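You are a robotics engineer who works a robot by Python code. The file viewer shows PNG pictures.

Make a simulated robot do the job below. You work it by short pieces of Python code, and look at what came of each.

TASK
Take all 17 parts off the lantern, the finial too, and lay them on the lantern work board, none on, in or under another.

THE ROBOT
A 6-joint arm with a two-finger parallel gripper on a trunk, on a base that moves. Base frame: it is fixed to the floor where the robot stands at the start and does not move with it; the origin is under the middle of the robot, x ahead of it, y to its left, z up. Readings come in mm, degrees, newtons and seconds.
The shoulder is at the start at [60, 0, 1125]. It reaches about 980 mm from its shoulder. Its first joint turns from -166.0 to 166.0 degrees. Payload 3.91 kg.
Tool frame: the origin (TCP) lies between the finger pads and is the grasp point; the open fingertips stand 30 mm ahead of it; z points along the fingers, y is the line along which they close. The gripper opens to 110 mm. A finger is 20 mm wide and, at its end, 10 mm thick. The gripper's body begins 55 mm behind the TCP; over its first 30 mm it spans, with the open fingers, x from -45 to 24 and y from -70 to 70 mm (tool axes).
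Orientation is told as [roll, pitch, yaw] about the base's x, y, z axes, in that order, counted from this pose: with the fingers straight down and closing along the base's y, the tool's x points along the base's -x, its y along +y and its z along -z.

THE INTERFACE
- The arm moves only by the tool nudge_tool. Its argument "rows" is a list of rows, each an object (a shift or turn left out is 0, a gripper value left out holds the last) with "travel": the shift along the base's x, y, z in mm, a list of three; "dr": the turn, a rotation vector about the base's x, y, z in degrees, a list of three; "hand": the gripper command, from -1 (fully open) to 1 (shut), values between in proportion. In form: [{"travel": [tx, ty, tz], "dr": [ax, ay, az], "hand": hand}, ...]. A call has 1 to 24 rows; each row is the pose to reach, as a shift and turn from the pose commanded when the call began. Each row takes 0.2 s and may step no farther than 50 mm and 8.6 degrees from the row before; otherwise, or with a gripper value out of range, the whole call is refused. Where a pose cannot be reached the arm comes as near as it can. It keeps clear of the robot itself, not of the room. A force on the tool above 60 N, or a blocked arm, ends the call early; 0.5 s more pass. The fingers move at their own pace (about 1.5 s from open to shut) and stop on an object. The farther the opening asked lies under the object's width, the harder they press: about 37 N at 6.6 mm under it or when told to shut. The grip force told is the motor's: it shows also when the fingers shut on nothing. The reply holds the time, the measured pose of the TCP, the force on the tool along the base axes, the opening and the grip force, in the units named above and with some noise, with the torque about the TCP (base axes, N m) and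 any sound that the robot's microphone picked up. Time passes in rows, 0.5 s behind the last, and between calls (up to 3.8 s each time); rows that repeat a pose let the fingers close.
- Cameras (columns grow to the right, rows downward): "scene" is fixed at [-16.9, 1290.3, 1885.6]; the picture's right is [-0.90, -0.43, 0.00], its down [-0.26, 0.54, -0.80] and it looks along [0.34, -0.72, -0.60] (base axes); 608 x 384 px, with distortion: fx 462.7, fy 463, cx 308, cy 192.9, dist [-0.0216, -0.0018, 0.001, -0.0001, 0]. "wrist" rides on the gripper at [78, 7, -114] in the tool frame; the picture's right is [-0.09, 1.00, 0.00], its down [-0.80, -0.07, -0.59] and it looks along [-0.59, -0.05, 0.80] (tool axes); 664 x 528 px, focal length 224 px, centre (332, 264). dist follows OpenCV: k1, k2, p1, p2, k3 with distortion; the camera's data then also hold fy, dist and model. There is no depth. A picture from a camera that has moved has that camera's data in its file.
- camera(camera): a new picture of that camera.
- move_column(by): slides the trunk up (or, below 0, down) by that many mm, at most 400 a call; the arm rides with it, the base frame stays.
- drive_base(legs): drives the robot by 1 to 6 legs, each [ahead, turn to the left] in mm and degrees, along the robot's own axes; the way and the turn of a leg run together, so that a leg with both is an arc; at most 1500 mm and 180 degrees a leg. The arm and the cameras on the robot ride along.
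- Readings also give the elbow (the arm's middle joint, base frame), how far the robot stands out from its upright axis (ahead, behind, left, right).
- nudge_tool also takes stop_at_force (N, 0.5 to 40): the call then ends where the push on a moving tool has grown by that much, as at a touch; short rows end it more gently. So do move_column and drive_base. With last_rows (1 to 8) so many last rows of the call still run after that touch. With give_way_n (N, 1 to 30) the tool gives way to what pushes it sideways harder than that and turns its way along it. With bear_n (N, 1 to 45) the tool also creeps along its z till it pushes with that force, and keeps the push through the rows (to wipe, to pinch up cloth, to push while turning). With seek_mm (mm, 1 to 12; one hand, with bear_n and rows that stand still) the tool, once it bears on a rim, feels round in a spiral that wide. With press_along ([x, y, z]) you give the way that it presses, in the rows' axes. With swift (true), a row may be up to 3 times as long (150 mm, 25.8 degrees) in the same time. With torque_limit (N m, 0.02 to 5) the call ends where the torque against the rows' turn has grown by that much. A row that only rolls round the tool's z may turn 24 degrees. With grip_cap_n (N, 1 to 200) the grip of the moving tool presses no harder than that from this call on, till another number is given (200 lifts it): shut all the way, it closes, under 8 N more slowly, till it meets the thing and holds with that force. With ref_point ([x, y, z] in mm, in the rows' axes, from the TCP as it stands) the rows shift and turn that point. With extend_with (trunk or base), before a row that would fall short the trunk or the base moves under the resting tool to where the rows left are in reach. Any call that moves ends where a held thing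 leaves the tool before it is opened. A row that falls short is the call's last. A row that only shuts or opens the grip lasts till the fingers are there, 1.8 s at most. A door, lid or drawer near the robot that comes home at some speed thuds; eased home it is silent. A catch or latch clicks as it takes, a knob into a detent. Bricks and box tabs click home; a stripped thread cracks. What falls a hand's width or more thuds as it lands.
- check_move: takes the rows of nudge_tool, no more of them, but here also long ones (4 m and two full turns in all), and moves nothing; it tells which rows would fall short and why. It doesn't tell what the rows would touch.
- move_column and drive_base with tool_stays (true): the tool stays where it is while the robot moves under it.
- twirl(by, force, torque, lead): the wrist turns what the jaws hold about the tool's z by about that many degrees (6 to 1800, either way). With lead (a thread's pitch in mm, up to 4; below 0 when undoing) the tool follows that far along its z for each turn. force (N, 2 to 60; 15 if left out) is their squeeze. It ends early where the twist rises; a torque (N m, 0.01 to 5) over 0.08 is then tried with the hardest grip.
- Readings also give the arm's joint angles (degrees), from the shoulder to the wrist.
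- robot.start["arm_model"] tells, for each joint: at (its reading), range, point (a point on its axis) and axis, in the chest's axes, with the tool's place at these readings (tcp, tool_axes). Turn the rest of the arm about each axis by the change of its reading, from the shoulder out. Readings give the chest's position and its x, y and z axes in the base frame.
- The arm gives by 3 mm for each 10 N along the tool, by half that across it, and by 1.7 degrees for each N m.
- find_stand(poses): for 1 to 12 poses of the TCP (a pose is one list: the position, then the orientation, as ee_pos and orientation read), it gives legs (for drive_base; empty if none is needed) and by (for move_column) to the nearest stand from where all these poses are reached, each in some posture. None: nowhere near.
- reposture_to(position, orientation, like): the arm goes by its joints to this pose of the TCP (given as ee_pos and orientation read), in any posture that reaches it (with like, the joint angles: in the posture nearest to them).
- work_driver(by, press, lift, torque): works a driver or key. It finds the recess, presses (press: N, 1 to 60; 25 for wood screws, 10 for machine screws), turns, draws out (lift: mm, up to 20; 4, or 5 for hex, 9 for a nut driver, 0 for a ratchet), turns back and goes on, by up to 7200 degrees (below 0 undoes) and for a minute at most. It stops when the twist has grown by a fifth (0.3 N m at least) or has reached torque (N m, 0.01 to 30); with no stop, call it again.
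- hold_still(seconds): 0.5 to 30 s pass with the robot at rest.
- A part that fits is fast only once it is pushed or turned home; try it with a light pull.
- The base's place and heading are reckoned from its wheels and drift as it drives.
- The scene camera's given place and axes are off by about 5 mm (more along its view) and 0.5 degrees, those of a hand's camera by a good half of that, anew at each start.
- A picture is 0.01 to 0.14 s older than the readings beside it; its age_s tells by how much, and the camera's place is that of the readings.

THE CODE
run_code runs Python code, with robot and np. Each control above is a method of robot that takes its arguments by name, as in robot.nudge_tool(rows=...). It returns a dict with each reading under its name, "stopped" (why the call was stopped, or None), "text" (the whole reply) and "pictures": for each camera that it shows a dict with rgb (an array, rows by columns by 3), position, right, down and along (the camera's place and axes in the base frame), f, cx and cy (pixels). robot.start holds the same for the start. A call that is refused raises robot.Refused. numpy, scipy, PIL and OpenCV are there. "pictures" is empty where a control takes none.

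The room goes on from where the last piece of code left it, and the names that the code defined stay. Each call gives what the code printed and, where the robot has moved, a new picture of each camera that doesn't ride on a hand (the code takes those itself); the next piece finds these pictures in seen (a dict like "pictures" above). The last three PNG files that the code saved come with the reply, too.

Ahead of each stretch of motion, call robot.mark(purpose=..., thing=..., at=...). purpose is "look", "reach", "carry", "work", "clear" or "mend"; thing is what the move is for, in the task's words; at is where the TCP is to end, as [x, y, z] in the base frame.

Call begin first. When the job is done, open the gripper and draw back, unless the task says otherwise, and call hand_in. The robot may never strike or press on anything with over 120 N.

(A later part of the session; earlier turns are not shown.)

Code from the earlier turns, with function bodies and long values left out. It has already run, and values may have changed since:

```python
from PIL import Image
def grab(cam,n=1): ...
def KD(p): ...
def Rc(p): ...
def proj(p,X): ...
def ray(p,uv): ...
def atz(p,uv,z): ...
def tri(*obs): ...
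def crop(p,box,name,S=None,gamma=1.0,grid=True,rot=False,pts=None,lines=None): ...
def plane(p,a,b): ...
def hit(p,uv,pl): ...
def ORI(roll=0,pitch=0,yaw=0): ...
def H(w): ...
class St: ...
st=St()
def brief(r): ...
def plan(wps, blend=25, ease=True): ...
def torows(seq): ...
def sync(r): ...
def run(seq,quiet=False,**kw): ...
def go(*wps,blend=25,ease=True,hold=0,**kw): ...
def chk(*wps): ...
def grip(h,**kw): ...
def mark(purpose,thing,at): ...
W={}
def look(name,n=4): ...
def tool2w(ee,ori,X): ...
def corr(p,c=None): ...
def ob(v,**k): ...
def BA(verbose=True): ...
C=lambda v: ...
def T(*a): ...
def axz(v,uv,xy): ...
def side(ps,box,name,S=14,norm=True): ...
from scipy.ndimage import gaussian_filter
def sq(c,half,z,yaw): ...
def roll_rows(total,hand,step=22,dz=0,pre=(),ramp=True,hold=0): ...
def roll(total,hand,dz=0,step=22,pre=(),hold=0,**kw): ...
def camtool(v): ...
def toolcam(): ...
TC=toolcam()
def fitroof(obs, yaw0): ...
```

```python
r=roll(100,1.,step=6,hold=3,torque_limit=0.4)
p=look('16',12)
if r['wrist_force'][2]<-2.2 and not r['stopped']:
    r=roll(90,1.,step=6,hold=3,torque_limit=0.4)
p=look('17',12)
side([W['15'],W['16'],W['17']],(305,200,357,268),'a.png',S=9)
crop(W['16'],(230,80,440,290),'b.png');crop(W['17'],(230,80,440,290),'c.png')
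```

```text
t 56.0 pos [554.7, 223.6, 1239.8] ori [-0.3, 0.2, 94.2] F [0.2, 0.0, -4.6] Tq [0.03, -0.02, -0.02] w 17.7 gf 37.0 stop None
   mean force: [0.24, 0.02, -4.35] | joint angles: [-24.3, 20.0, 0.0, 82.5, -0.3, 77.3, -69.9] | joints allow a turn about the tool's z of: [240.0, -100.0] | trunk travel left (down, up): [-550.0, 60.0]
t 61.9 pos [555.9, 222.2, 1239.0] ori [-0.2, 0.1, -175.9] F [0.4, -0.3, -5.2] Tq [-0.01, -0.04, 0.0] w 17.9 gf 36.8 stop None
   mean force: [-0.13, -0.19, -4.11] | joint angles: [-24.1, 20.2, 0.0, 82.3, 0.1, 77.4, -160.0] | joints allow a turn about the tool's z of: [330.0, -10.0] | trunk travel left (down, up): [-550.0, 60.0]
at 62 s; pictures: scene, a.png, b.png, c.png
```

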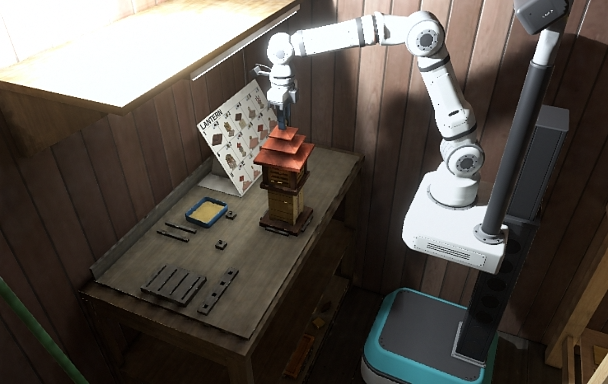

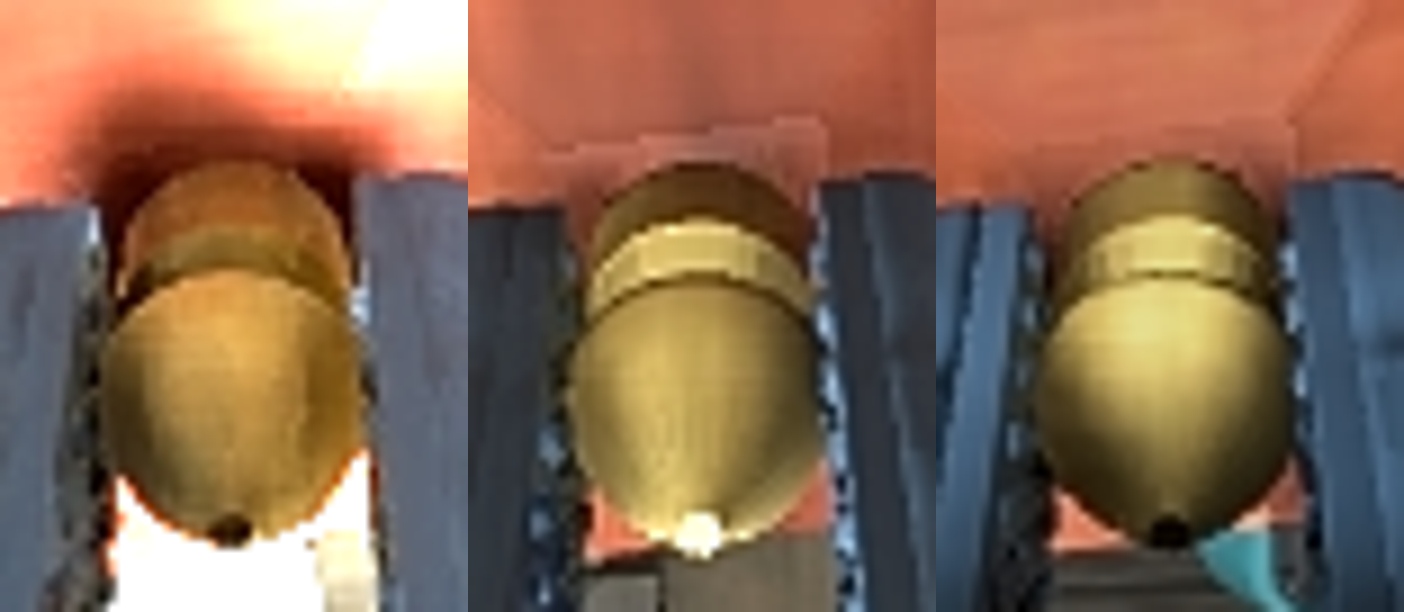

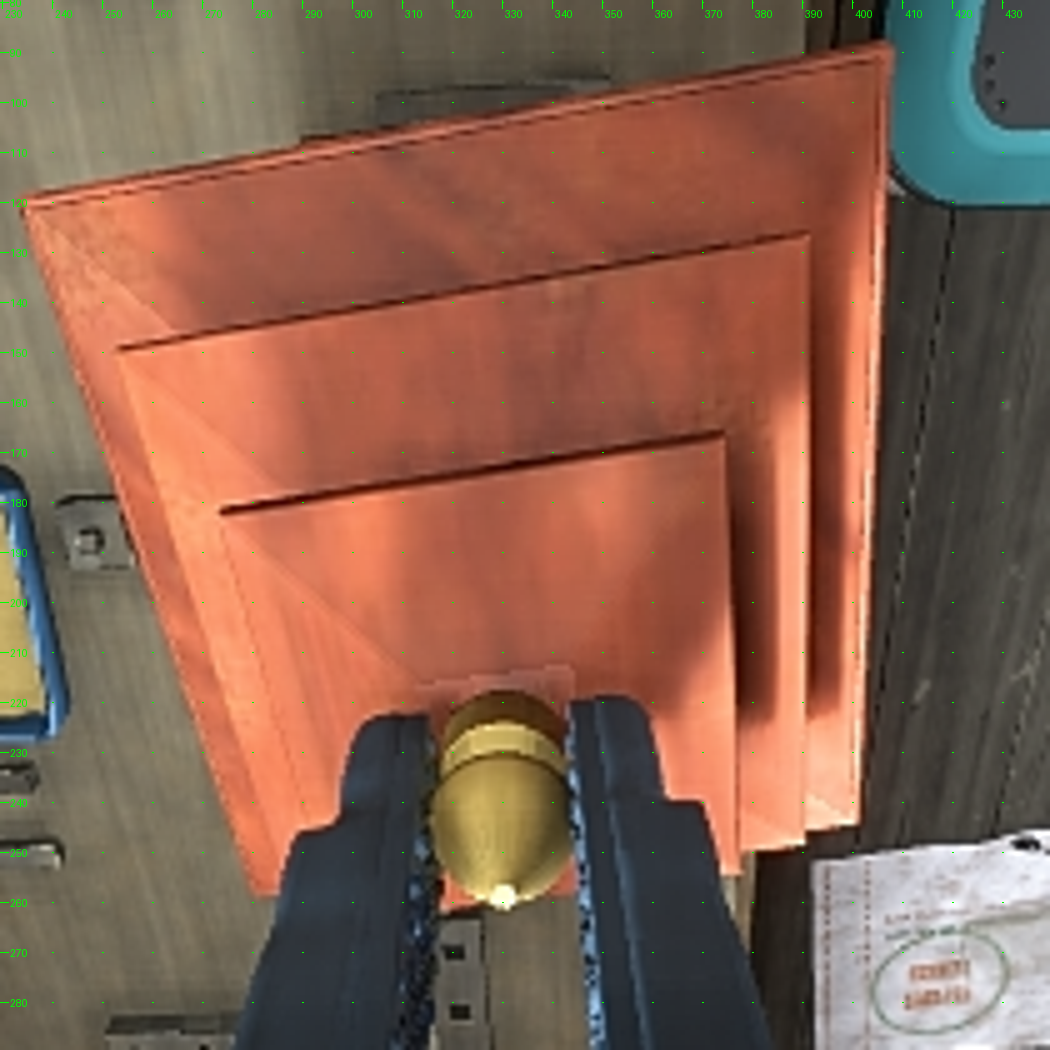

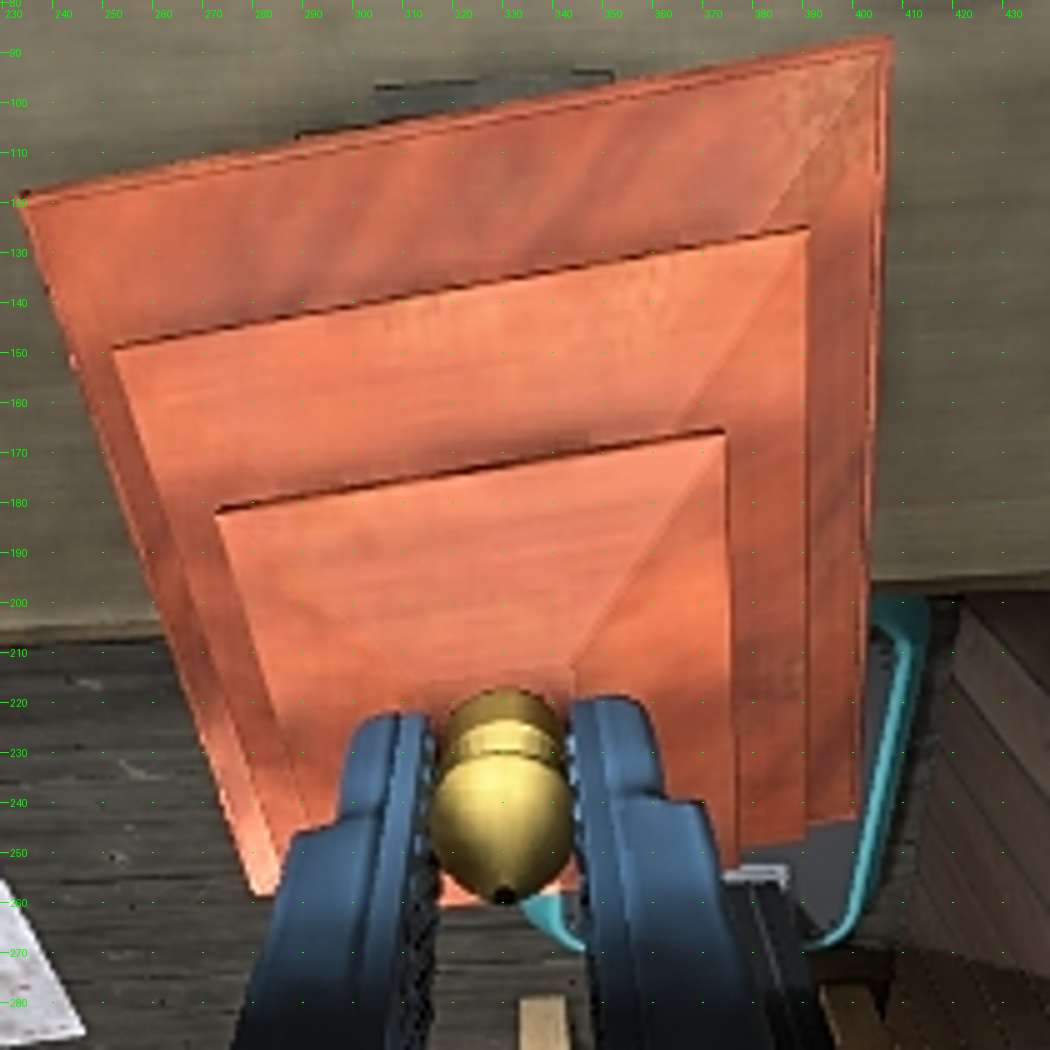

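```python
from scipy.ndimage import map_coordinates
ims=[]
for grp in (['3','4','5','6','8','9'],['11','13','14','15','16','17']):
    row=[]
    for v in grp:
        a=W[v]['rgb'][220:258,314:348].astype(float).mean(2); a=np.log(a+5)
        g=a-gaussian_filter(a,(0,1.3))
        g=gaussian_filter(g,(0.8,0))
        row.append(np.array(Image.fromarray(np.clip(128+g*2500,0,255).astype(np.uint8)).resize((34*8,38*12),Image.BICUBIC)))
    ims.append(np.hstack(row))
Image.fromarray(np.vstack(ims)).save('a.png')
side([W['5'],W['6'],W['8'],W['9']],(315,215,346,245),'b.png',S=13)
side([W['10'],W['14'],W['16'],W['17']],(315,215,346,245),'c.png',S=13)
```

```text
at 62 s; pictures: a.png, b.png, c.png
```

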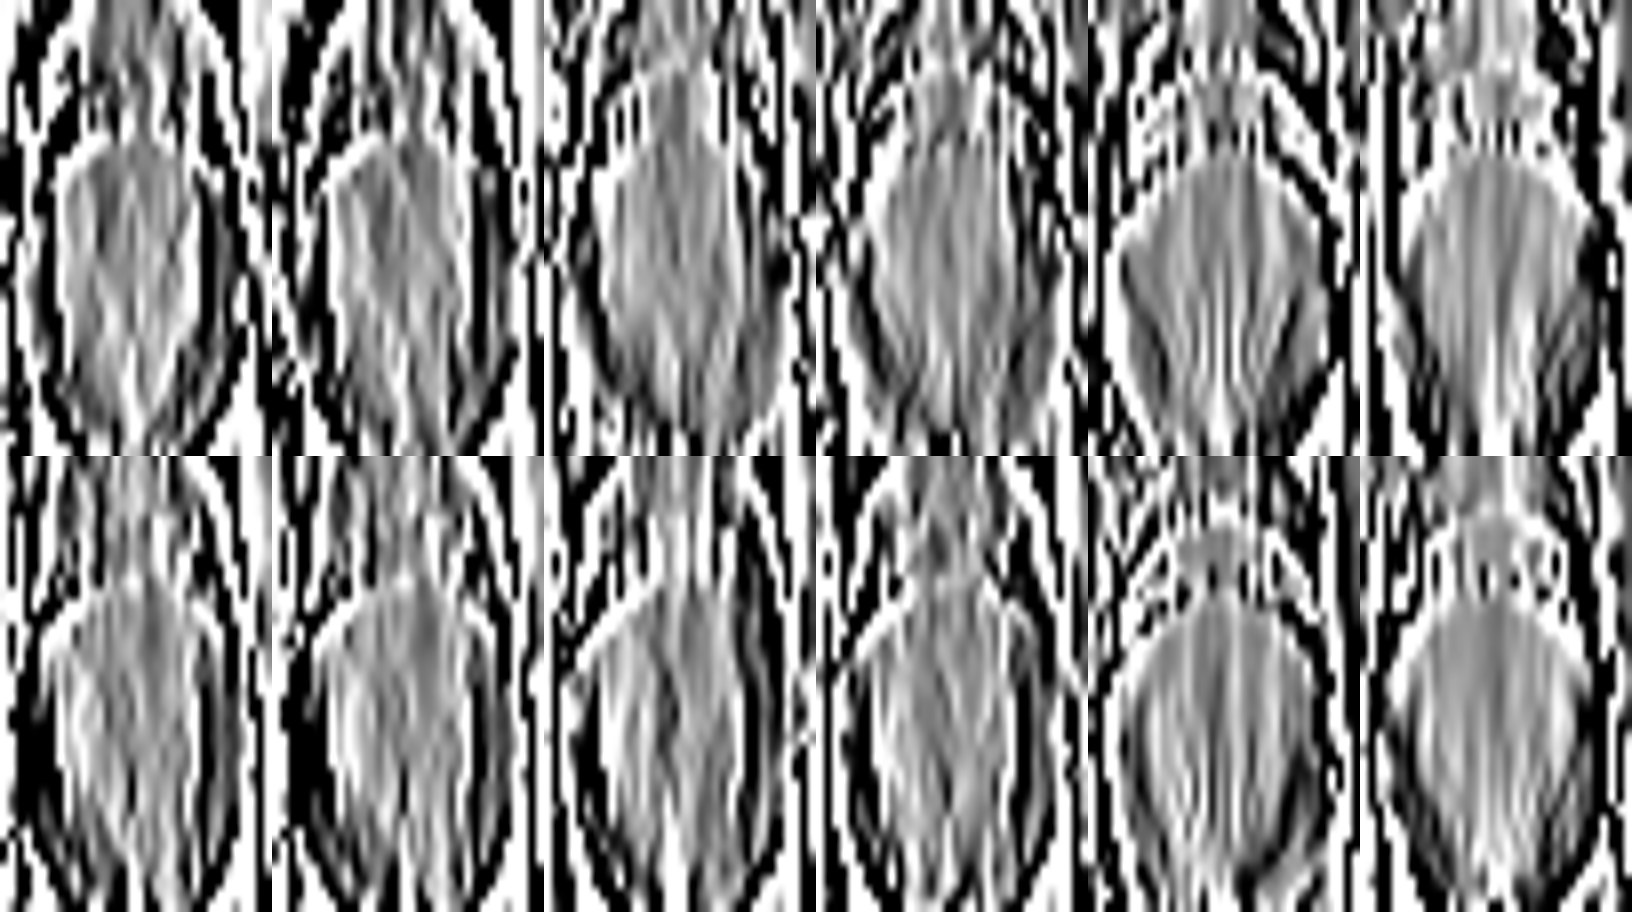

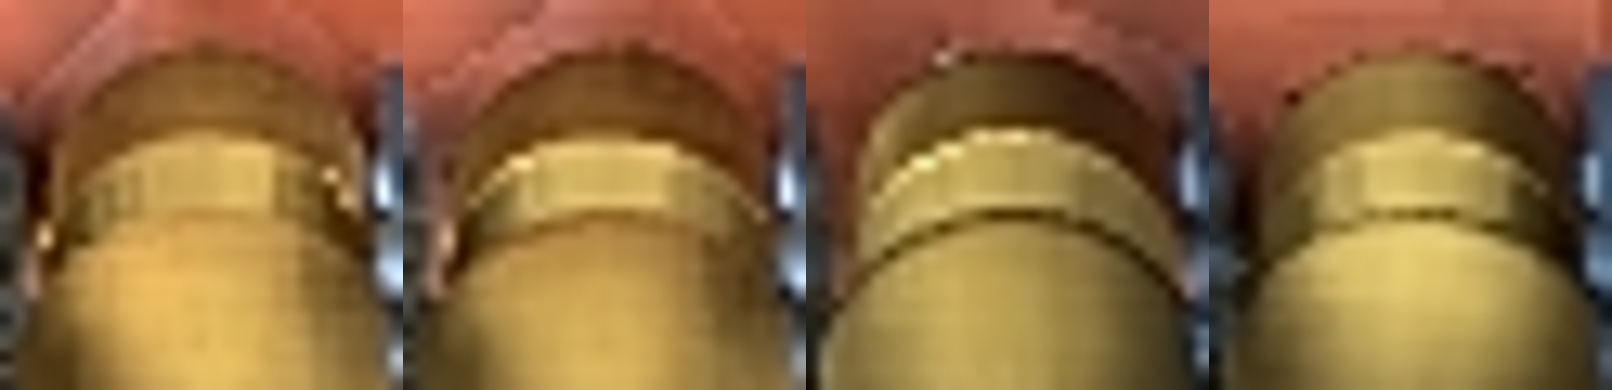

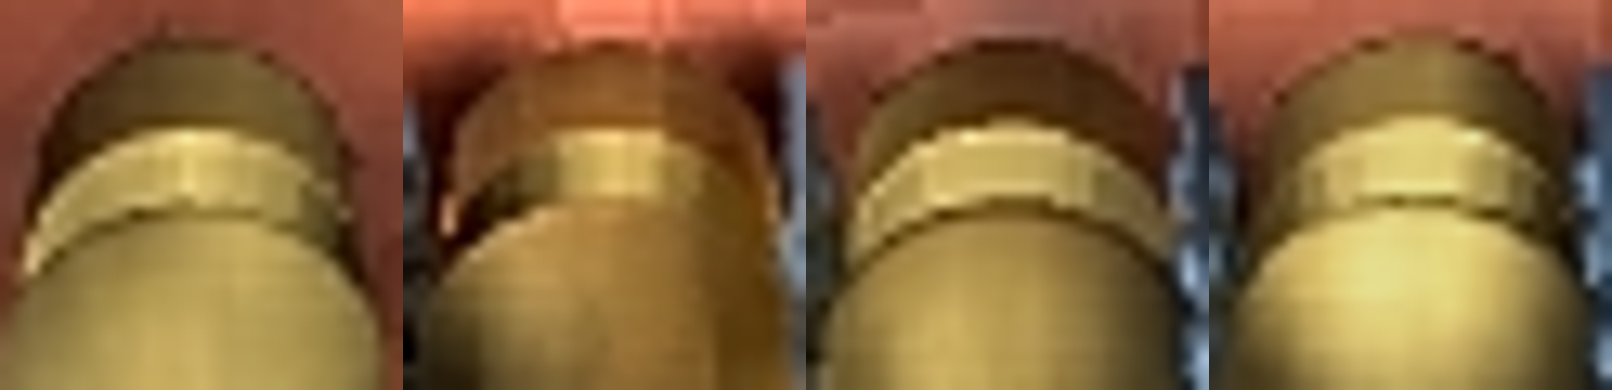

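```python
x,e=fitroof([(35.2,0,1,-1,(272.5,182.3)),(35.2,0,1,1,(374.5,165.7)),(53,33.4,1,-1,(252,149)),(53,33.4,1,1,(391,125.3))],-4); print(x,e)
sync(st.last); st.p=np.array([555.6,222.5,1239.3]); st.R=ORI(yaw=184.1)
P1=[672,-150,1005]
chk(dict(p=[556,222,1270],R=ORI(yaw=178)),dict(p=[560,20,1272],R=ORI(yaw=100)),dict(p=[660,-135,1120],R=ORI(yaw=20)),dict(p=P1,R=ORI(yaw=-1.8)))
mark('carry','roof stack with the finial',P1)
r=go(dict(p=[555.6,222.5,1243],R=ORI(yaw=178.5),v=3),dict(p=[555.6,222.5,1270],v=9),blend=0)
S=grab('scene',8); crop(S,(240,100,330,230),'a.png',gamma=.55)
```

```text
[ 1.46554286  1.1408374  45.61350918 -3.68438039] 0.30049785560052555
would fall short: row 13 (row 13: joint 6 at its end (1 is at the shoulder); short by 36.0 mm and 198.0 degrees; another posture of the arm reaches the last pose; with extend_with the robot looks for a place from which the rows are in reach)
t 63.6 pos [555.8, 222.8, 1271.0] ori [-0.1, 0.0, 178.6] F [-0.4, -0.3, -3.2] Tq [0.01, -0.01, -0.02] w 17.9 gf 36.7 stop None
   joint angles: [-24.2, 19.9, 0.0, 77.8, 0.1, 82.2, -154.4] | joints allow a turn about the tool's z of: [320.0, -10.0] | trunk travel left (down, up): [-550.0, 60.0]
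at 64 s; pictures: scene, a.png
```

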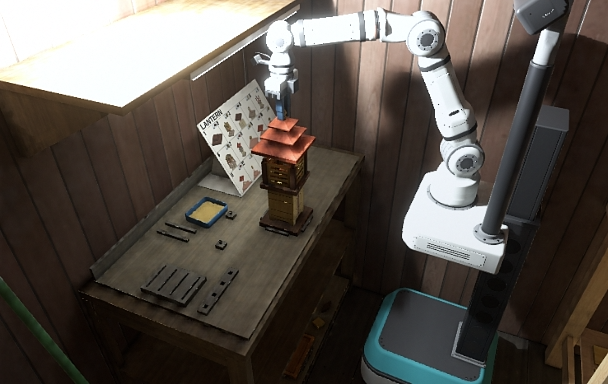

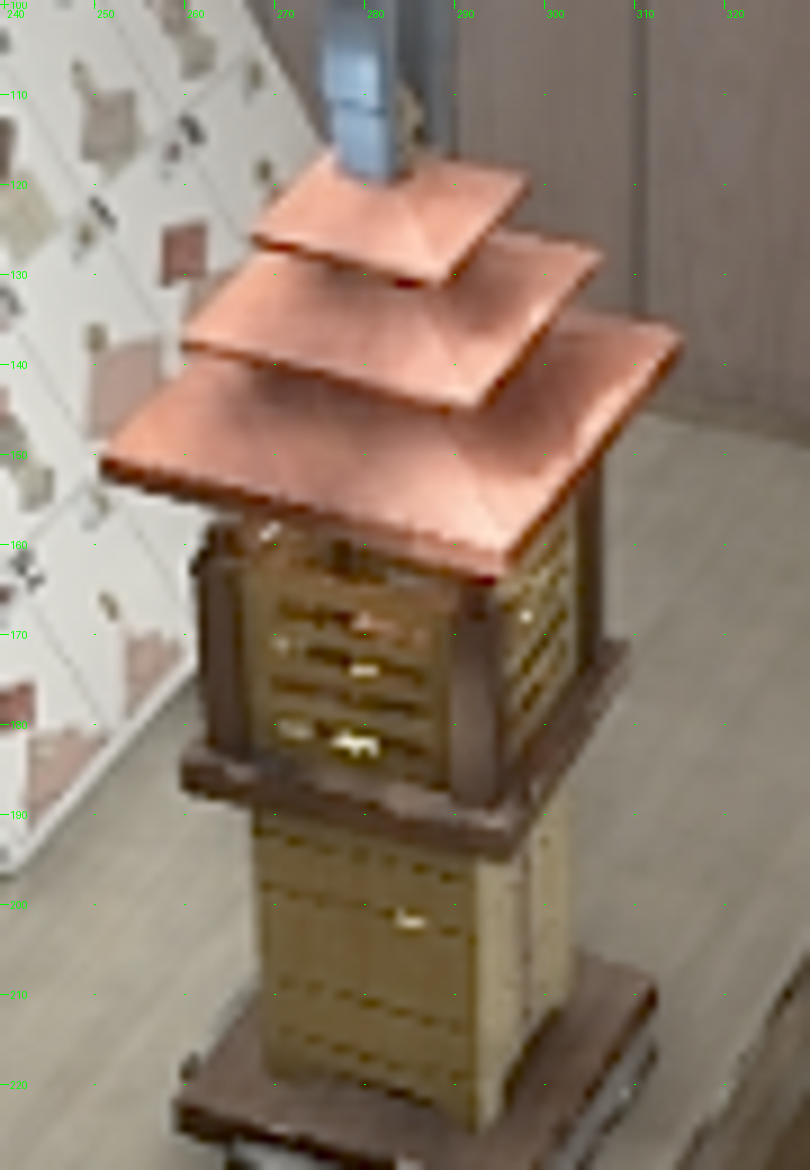

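```python
def torows(seq):
    rows=[];prev=np.zeros(3)
    for p,R,h in seq:
        rv=(R*st.R.inv()).as_rotvec(degrees=True); n=np.linalg.norm(rv)
        if n>1e-6:
            alt=rv*(1-360/n)
            if np.linalg.norm(alt-prev)<np.linalg.norm(rv-prev): rv=alt
        prev=rv
        rows.append(dict(travel=[round(float(x),2) for x in p-st.p],dr=[round(float(x),3) for x in rv],hand=round(h,4)))
    return rows
wp=[dict(p=[560,30,1272],R=ORI(yaw=112),v=28),dict(p=[655,-130,1130],R=ORI(yaw=35),v=30),dict(p=P1,R=ORI(yaw=-1.5),v=28)]
seq=plan(wp,blend=60,ease=False); print(len(seq))
chk(*wp)
r=run(seq)
p=look('18',8)
crop(p,(0,0,664,400),'a.png',S=2)
S=grab('scene',8); crop(S,(230,100,370,240),'b.png',gamma=.55)
```

```text
23
every row is in reach
t 68.6 pos [673.4, -149.8, 1005.0] ori [-0.4, 0.3, -1.5] F [0.2, -0.2, -3.8] Tq [-0.01, -0.02, 0.02] w 17.9 gf 37.7 stop None
   joint angles: [13.6, 43.7, 0.0, 80.7, -0.7, 55.7, -11.7] | joints allow a turn about the tool's z of: [180.0, -160.0] | trunk travel left (down, up): [-550.0, 60.0]
at 69 s; pictures: scene, a.png, b.png
```

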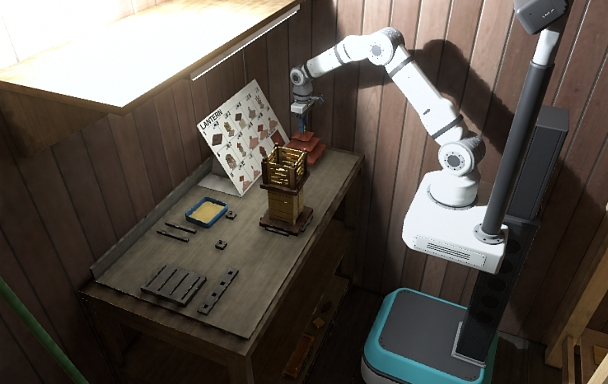

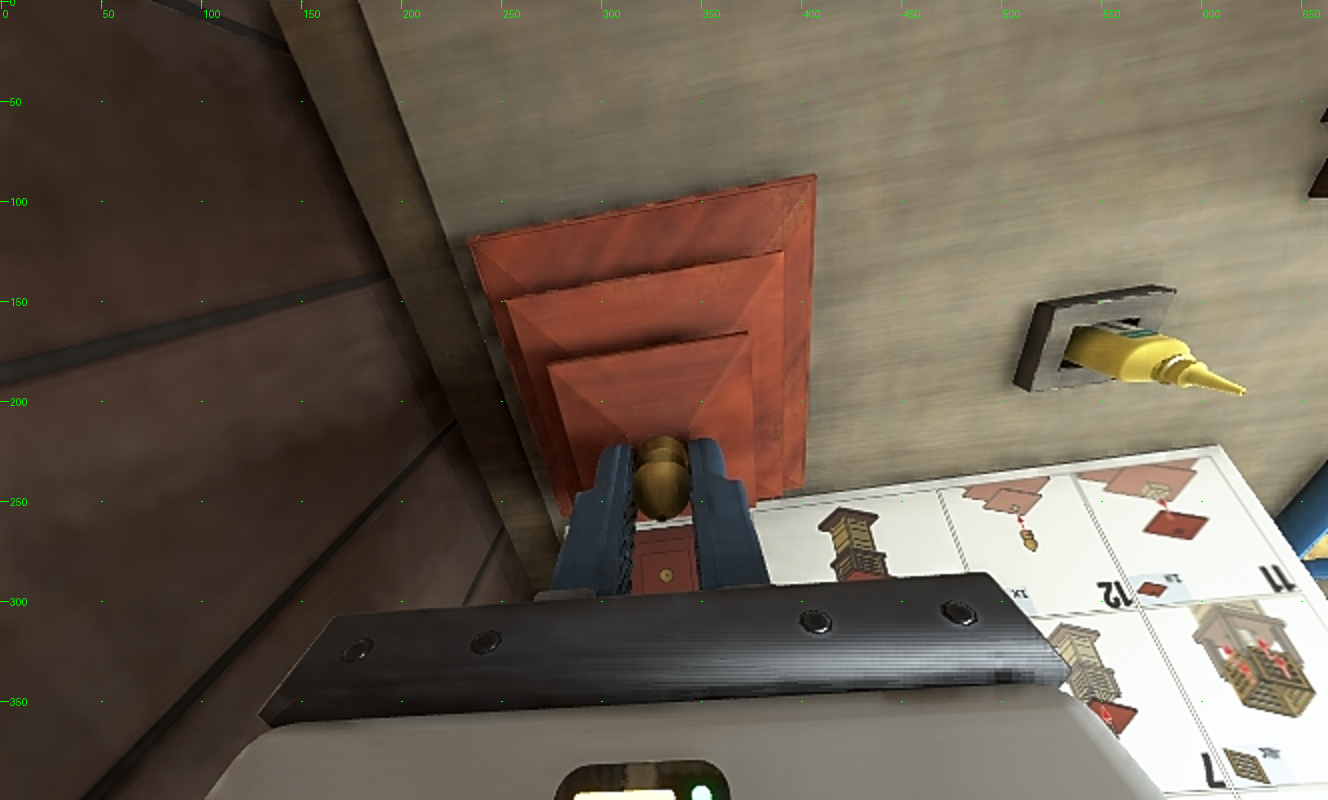

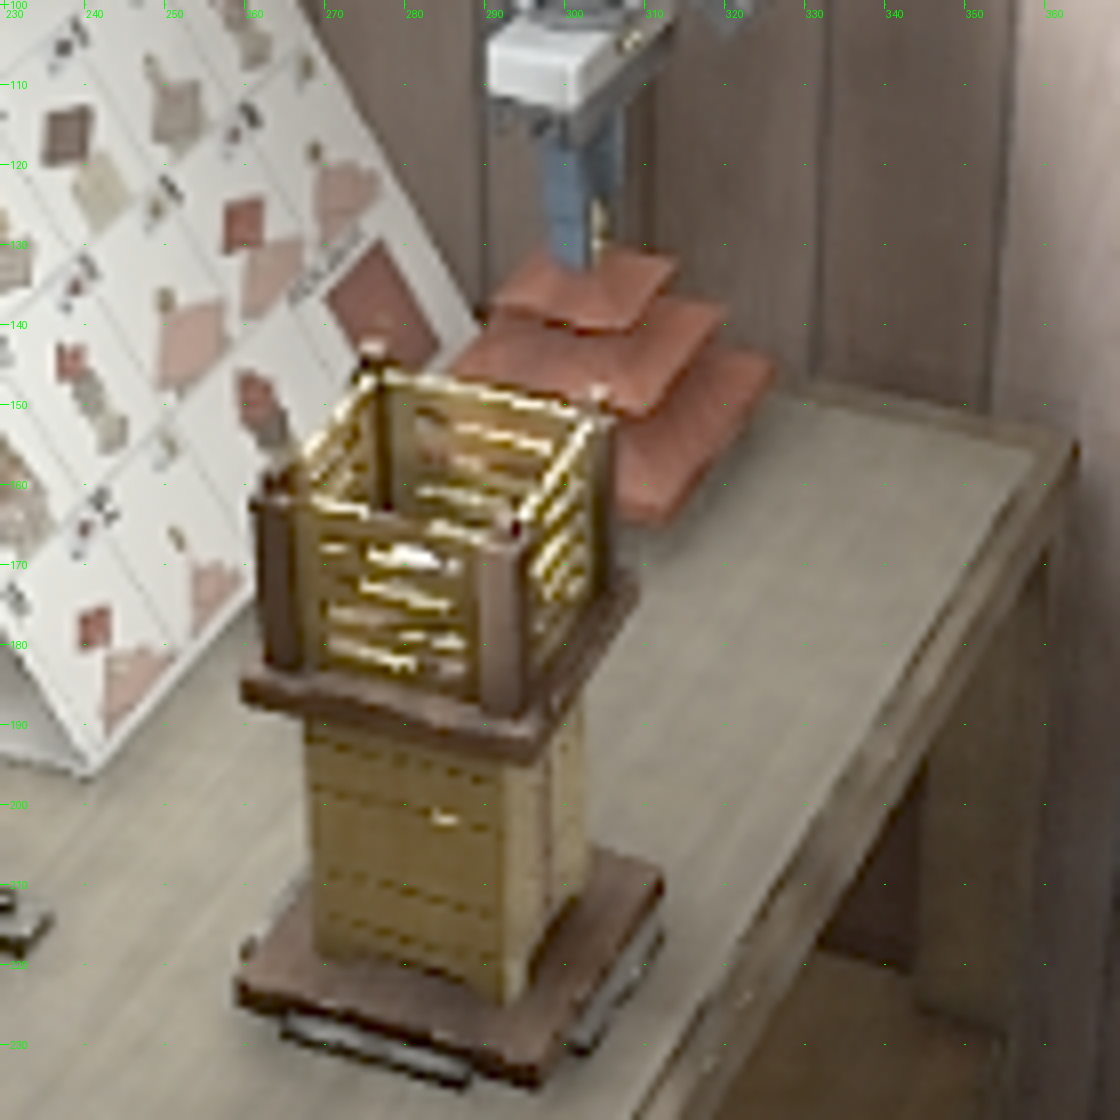

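```python
p=look('18',16)
crop(p,(460,220,664,410),'a.png',rot=True,grid=False,gamma=1.4)
crop(p,(475,230,555,300),'b.png',rot=True,grid=False,gamma=1.4)
c=C('18')
for n,uv in dict(edge1=(180,0),edge2=(225,105),chart1=(377,249),chart2=(609,222),chart3=(283,260),wall1=(135,0),wall2=(228,210),holder=(506,192),holder2=(520,151)).items(): print(n,atz(c,uv,851).round())
```

```text
edge1 [ 516. -255.  851.]
edge2 [ 586. -246.  851.]
chart1 [768. -98. 851.]
chart2 [758. 196. 851.]
chart3 [ 773. -235.  851.]
wall1 [ 512. -291.  851.]
wall2 [ 690. -285.  851.]
holder [704.  53. 851.]
holder2 [660.  53. 851.]
at 69 s; pictures: a.png, b.png
```

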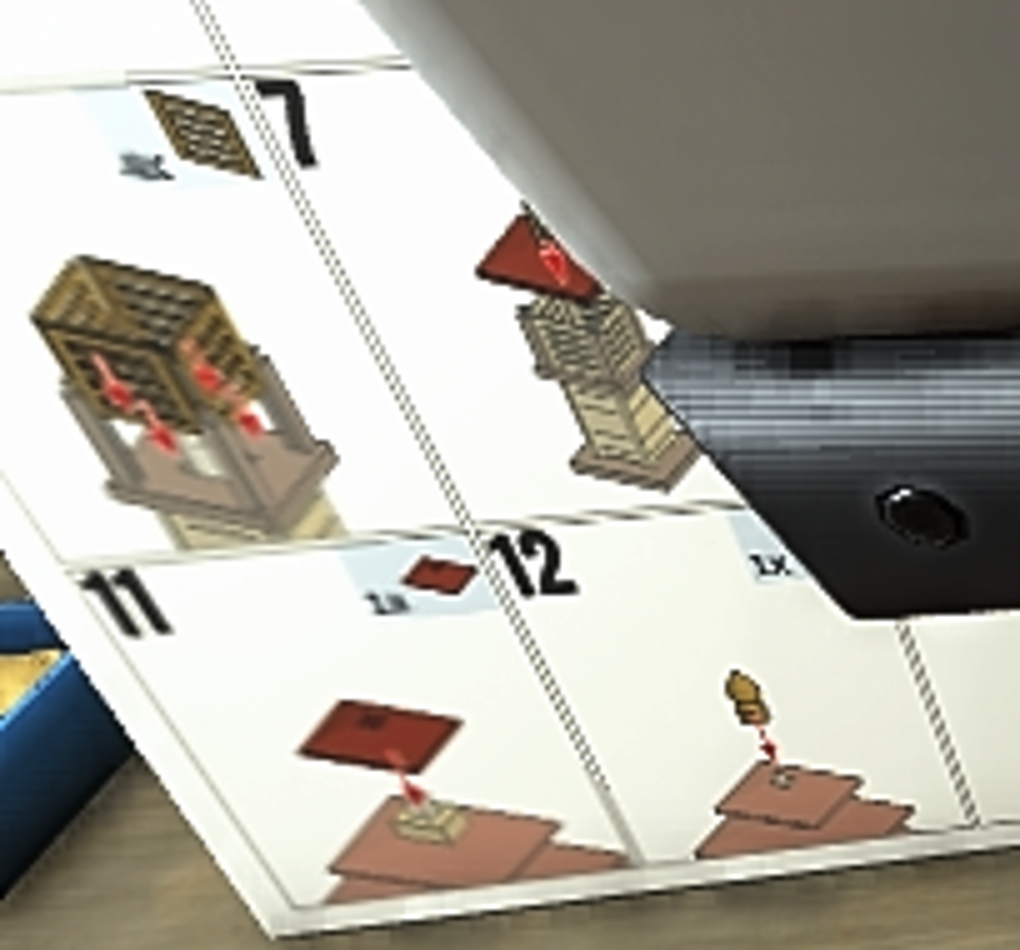

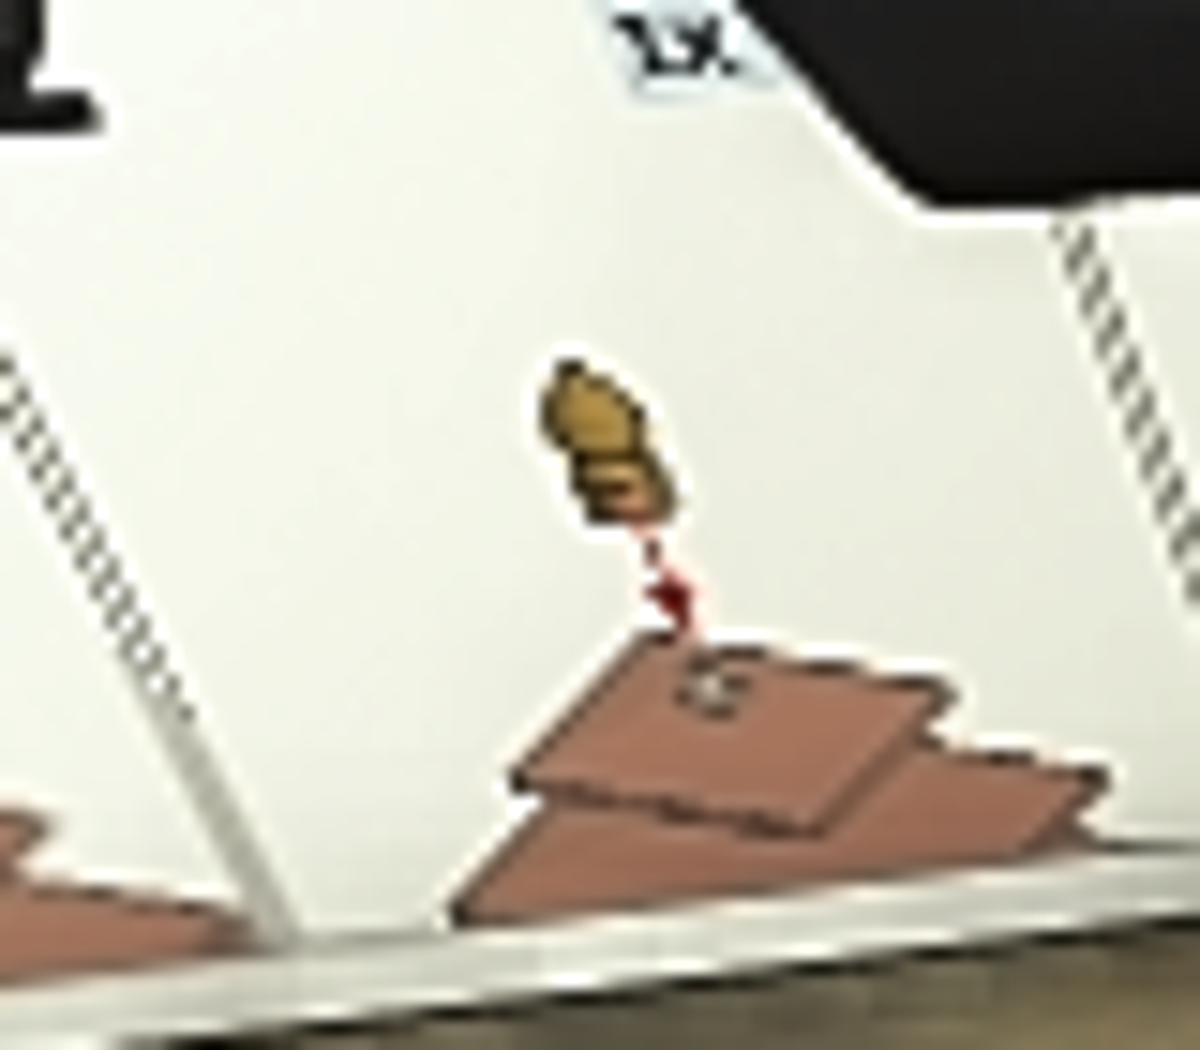

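```python
mark('carry','roof stack with the finial',[672,-150,977])
r=go(dict(p=[672,-150,968],v=4),stop_at_force=5.5)
r=robot.hold_still(seconds=0.6); st.last=r; brief(r)
p=look('19',8)
crop(p,(200,60,460,310),'a.png')
```

```text
t 71.0 pos [670.9, -149.1, 981.4] ori [-0.4, 0.2, -1.3] F [-0.4, 0.1, -3.7] Tq [0.0, -0.02, 0.03] w 17.9 gf 36.9 stop stopped in row 9: the force on the tool changed by as much as was asked; the commanded pose now lies on the row's line, as far along as the tool got
   joint angles: [13.7, 45.4, 0.0, 81.3, -0.4, 53.4, -12.1] | joints allow a turn about the tool's z of: [180.0, -160.0] | trunk travel left (down, up): [-550.0, 60.0] | stopped in row 9: the force on the tool changed by as much as was asked; the commanded pose now lies on the row's line, as far along as the tool got
t 71.6 pos [671.0, -149.1, 981.5] ori [-0.4, 0.2, -1.3] F [0.1, 0.2, -3.8] Tq [-0.02, 0.02, 0.0] w 17.9 gf 36.3 stop None
   mean force: [-0.18, -0.18, -4.13] | joint angles: [13.7, 45.4, 0.0, 81.3, -0.4, 53.4, -12.1] | trunk travel left (down, up): [-550.0, 60.0]
at 72 s; pictures: scene, a.png
```

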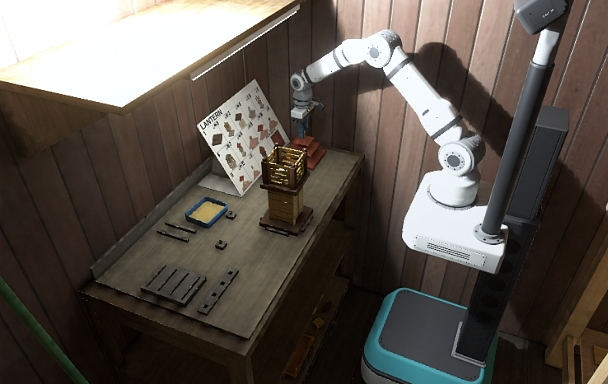

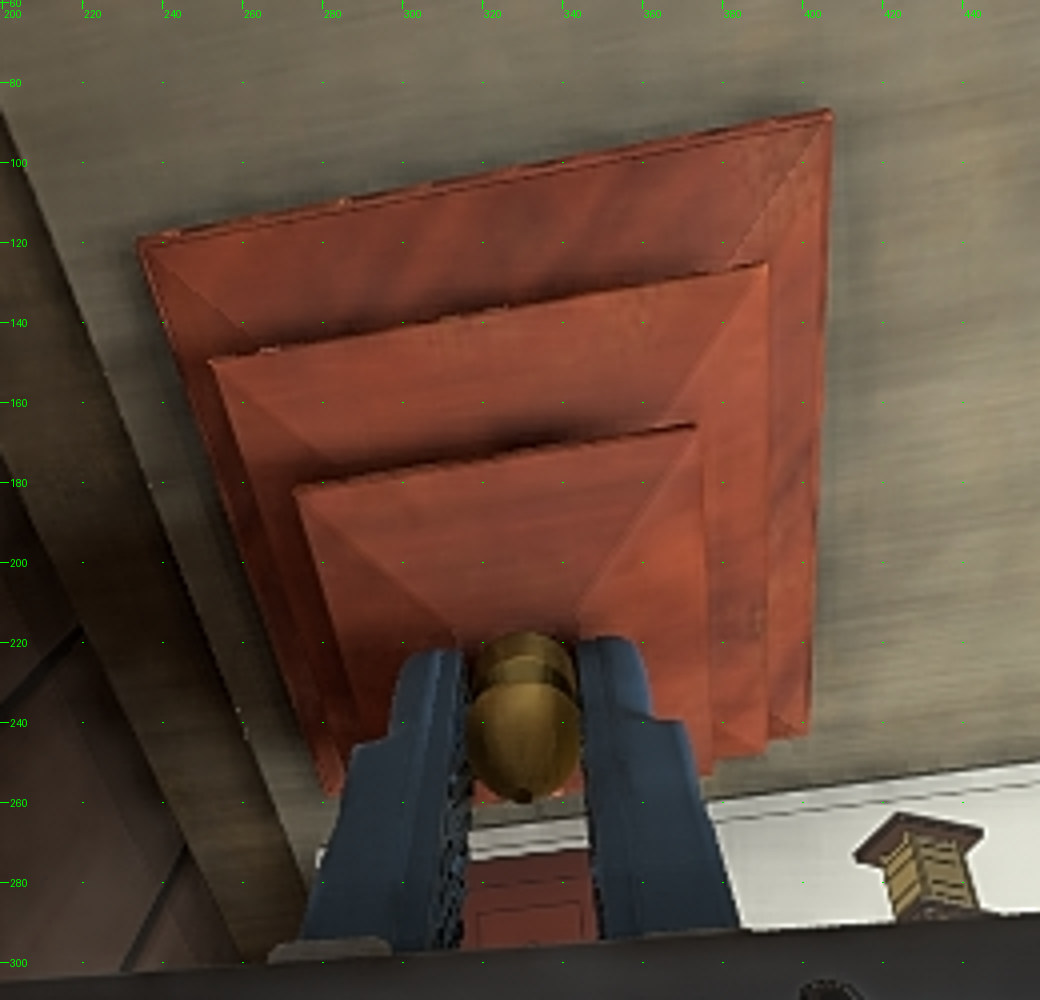

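```python
ax=np.array([1.45,1.14]); zf=45.6-11.7
def circ(r,z,c=ax): 
    a=np.linspace(0,2*np.pi,40); return np.c_[c[0]+r*np.cos(a),c[1]+r*np.sin(a),np.full(40,z)]
q=dict(TC); q['rgb']=W['16']['rgb']
crop(q,(300,205,362,268),'a.png',lines=[circ(8.5,zf),circ(8.5,zf-11),circ(10,zf-22),circ(1.6,zf-40)])
for z in (18,20,22,24,26):
    u=proj(TC,circ(10,zf-z)); print(z,u[:,1].min().round(1),u[:,0].min().round(1),u[:,0].max().round(1),u[u[:,0].argmax(),1].round(1))
S=W['S']; crop(S,(272,112,294,136),'b.png',gamma=.6)
```

```text
18 227.3 315.1 345.3 240.3
20 228.8 314.9 345.4 241.8
22 230.3 314.8 345.6 243.4
24 231.8 314.6 345.7 245.0
26 233.4 314.4 345.9 246.7
at 72 s; pictures: a.png, b.png
```

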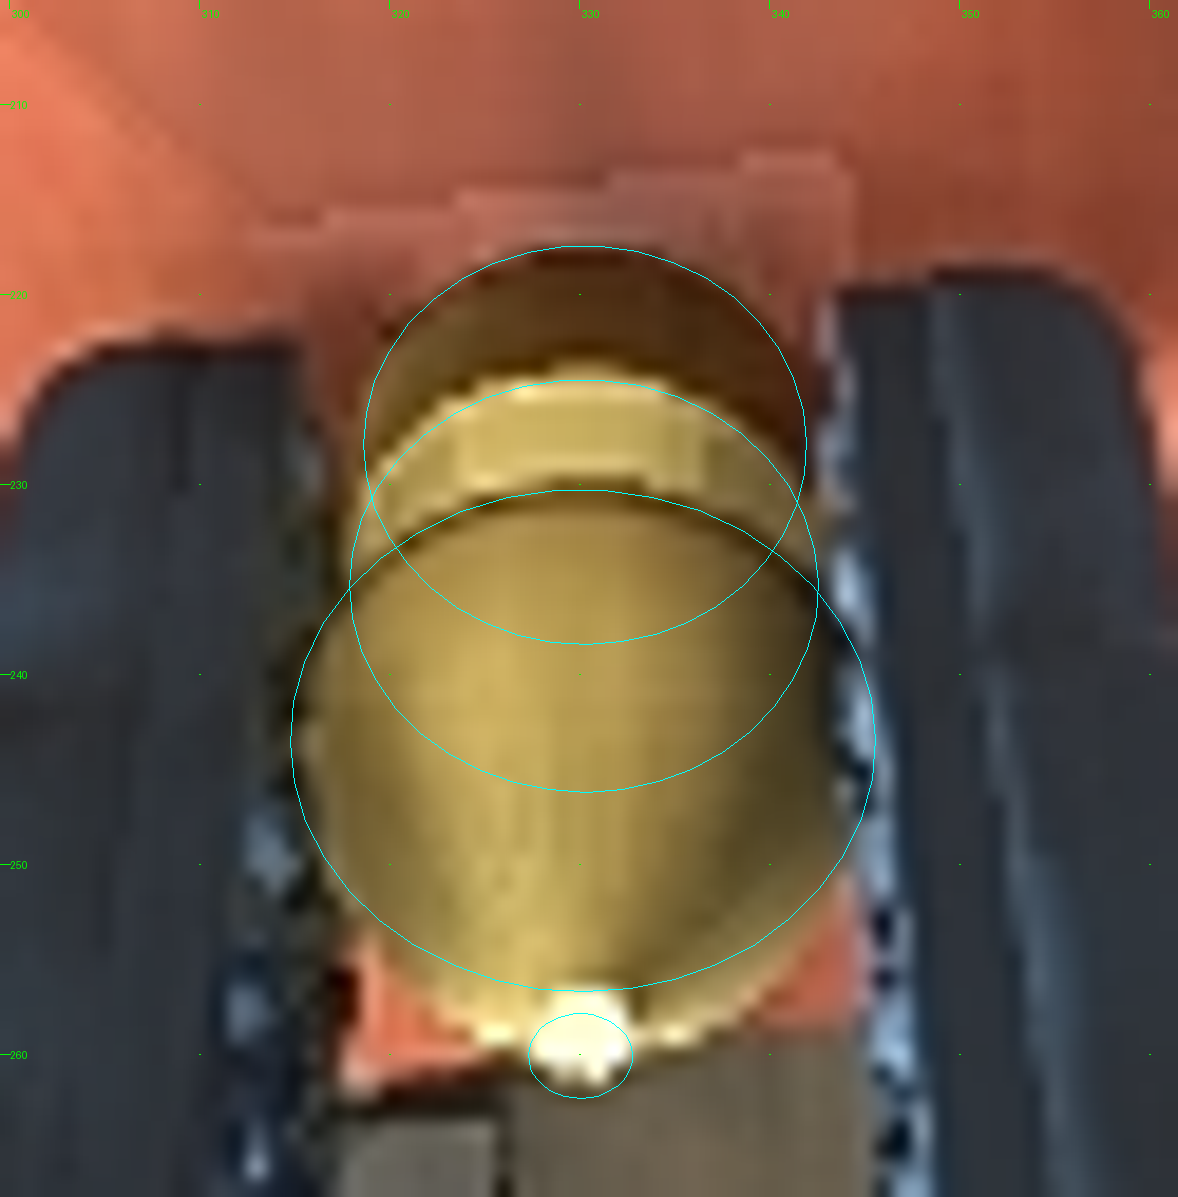

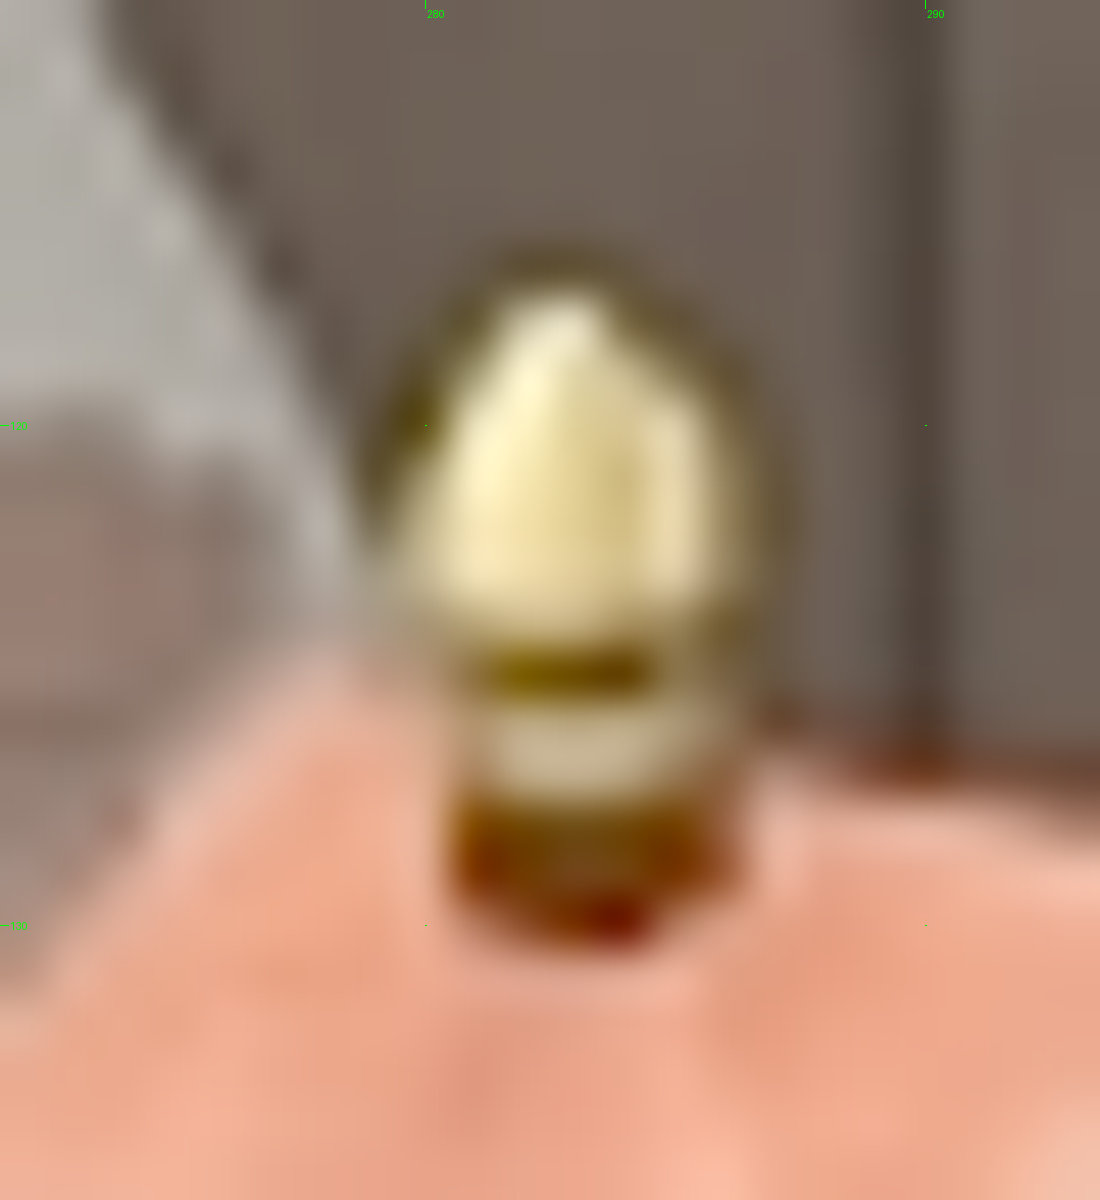

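```python
st.p=np.array([671.0,-149.1,981.5]); st.R=ORI(yaw=-1.5)
mark('reach','finial',[666.5,-149,976])
r=run([(st.p+[0,0,-1.5],st.R,1.),(st.p+[0,0,-1.5],st.R,1.),(st.p+[0,0,-1.5],st.R,H(23))])
r=go(dict(p=st.p+[-4.4,0,0],v=3),dict(p=st.p+[-4.4,0,-7],v=1.5),blend=0,stop_at_force=2.5)
p=look('20',8)
crop(p,(250,130,420,290),'a.png')
```

```text
t 72.6 pos [671.7, -149.7, 981.0] ori [-0.3, 0.2, -1.4] F [-0.3, 0.0, 0.4] Tq [0.02, -0.03, -0.01] w 22.8 gf 0.1 stop None
   mean force: [0.32, -0.21, -0.36] | joint angles: [13.7, 45.5, 0.0, 81.4, -0.3, 53.2, -12.2] | joints allow a turn about the tool's z of: [180.0, -160.0] | trunk travel left (down, up): [-550.0, 60.0]
t 74.6 pos [668.2, -150.1, 976.8] ori [-0.3, 0.2, -1.4] F [1.1, 0.6, 1.1] Tq [0.01, -0.01, 0.01] w 22.8 gf 0.1 stop stopped in row 8: the force on the tool changed by as much as was asked; the commanded pose now lies on the row's line, as far along as the tool got
   joint angles: [13.8, 45.4, 0.0, 82.5, -0.3, 52.2, -12.3] | joints allow a turn about the tool's z of: [180.0, -160.0] | trunk travel left (down, up): [-550.0, 60.0] | stopped in row 8: the force on the tool changed by as much as was asked; the commanded pose now lies on the row's line, as far along as the tool got
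at 75 s; pictures: scene, a.png
```

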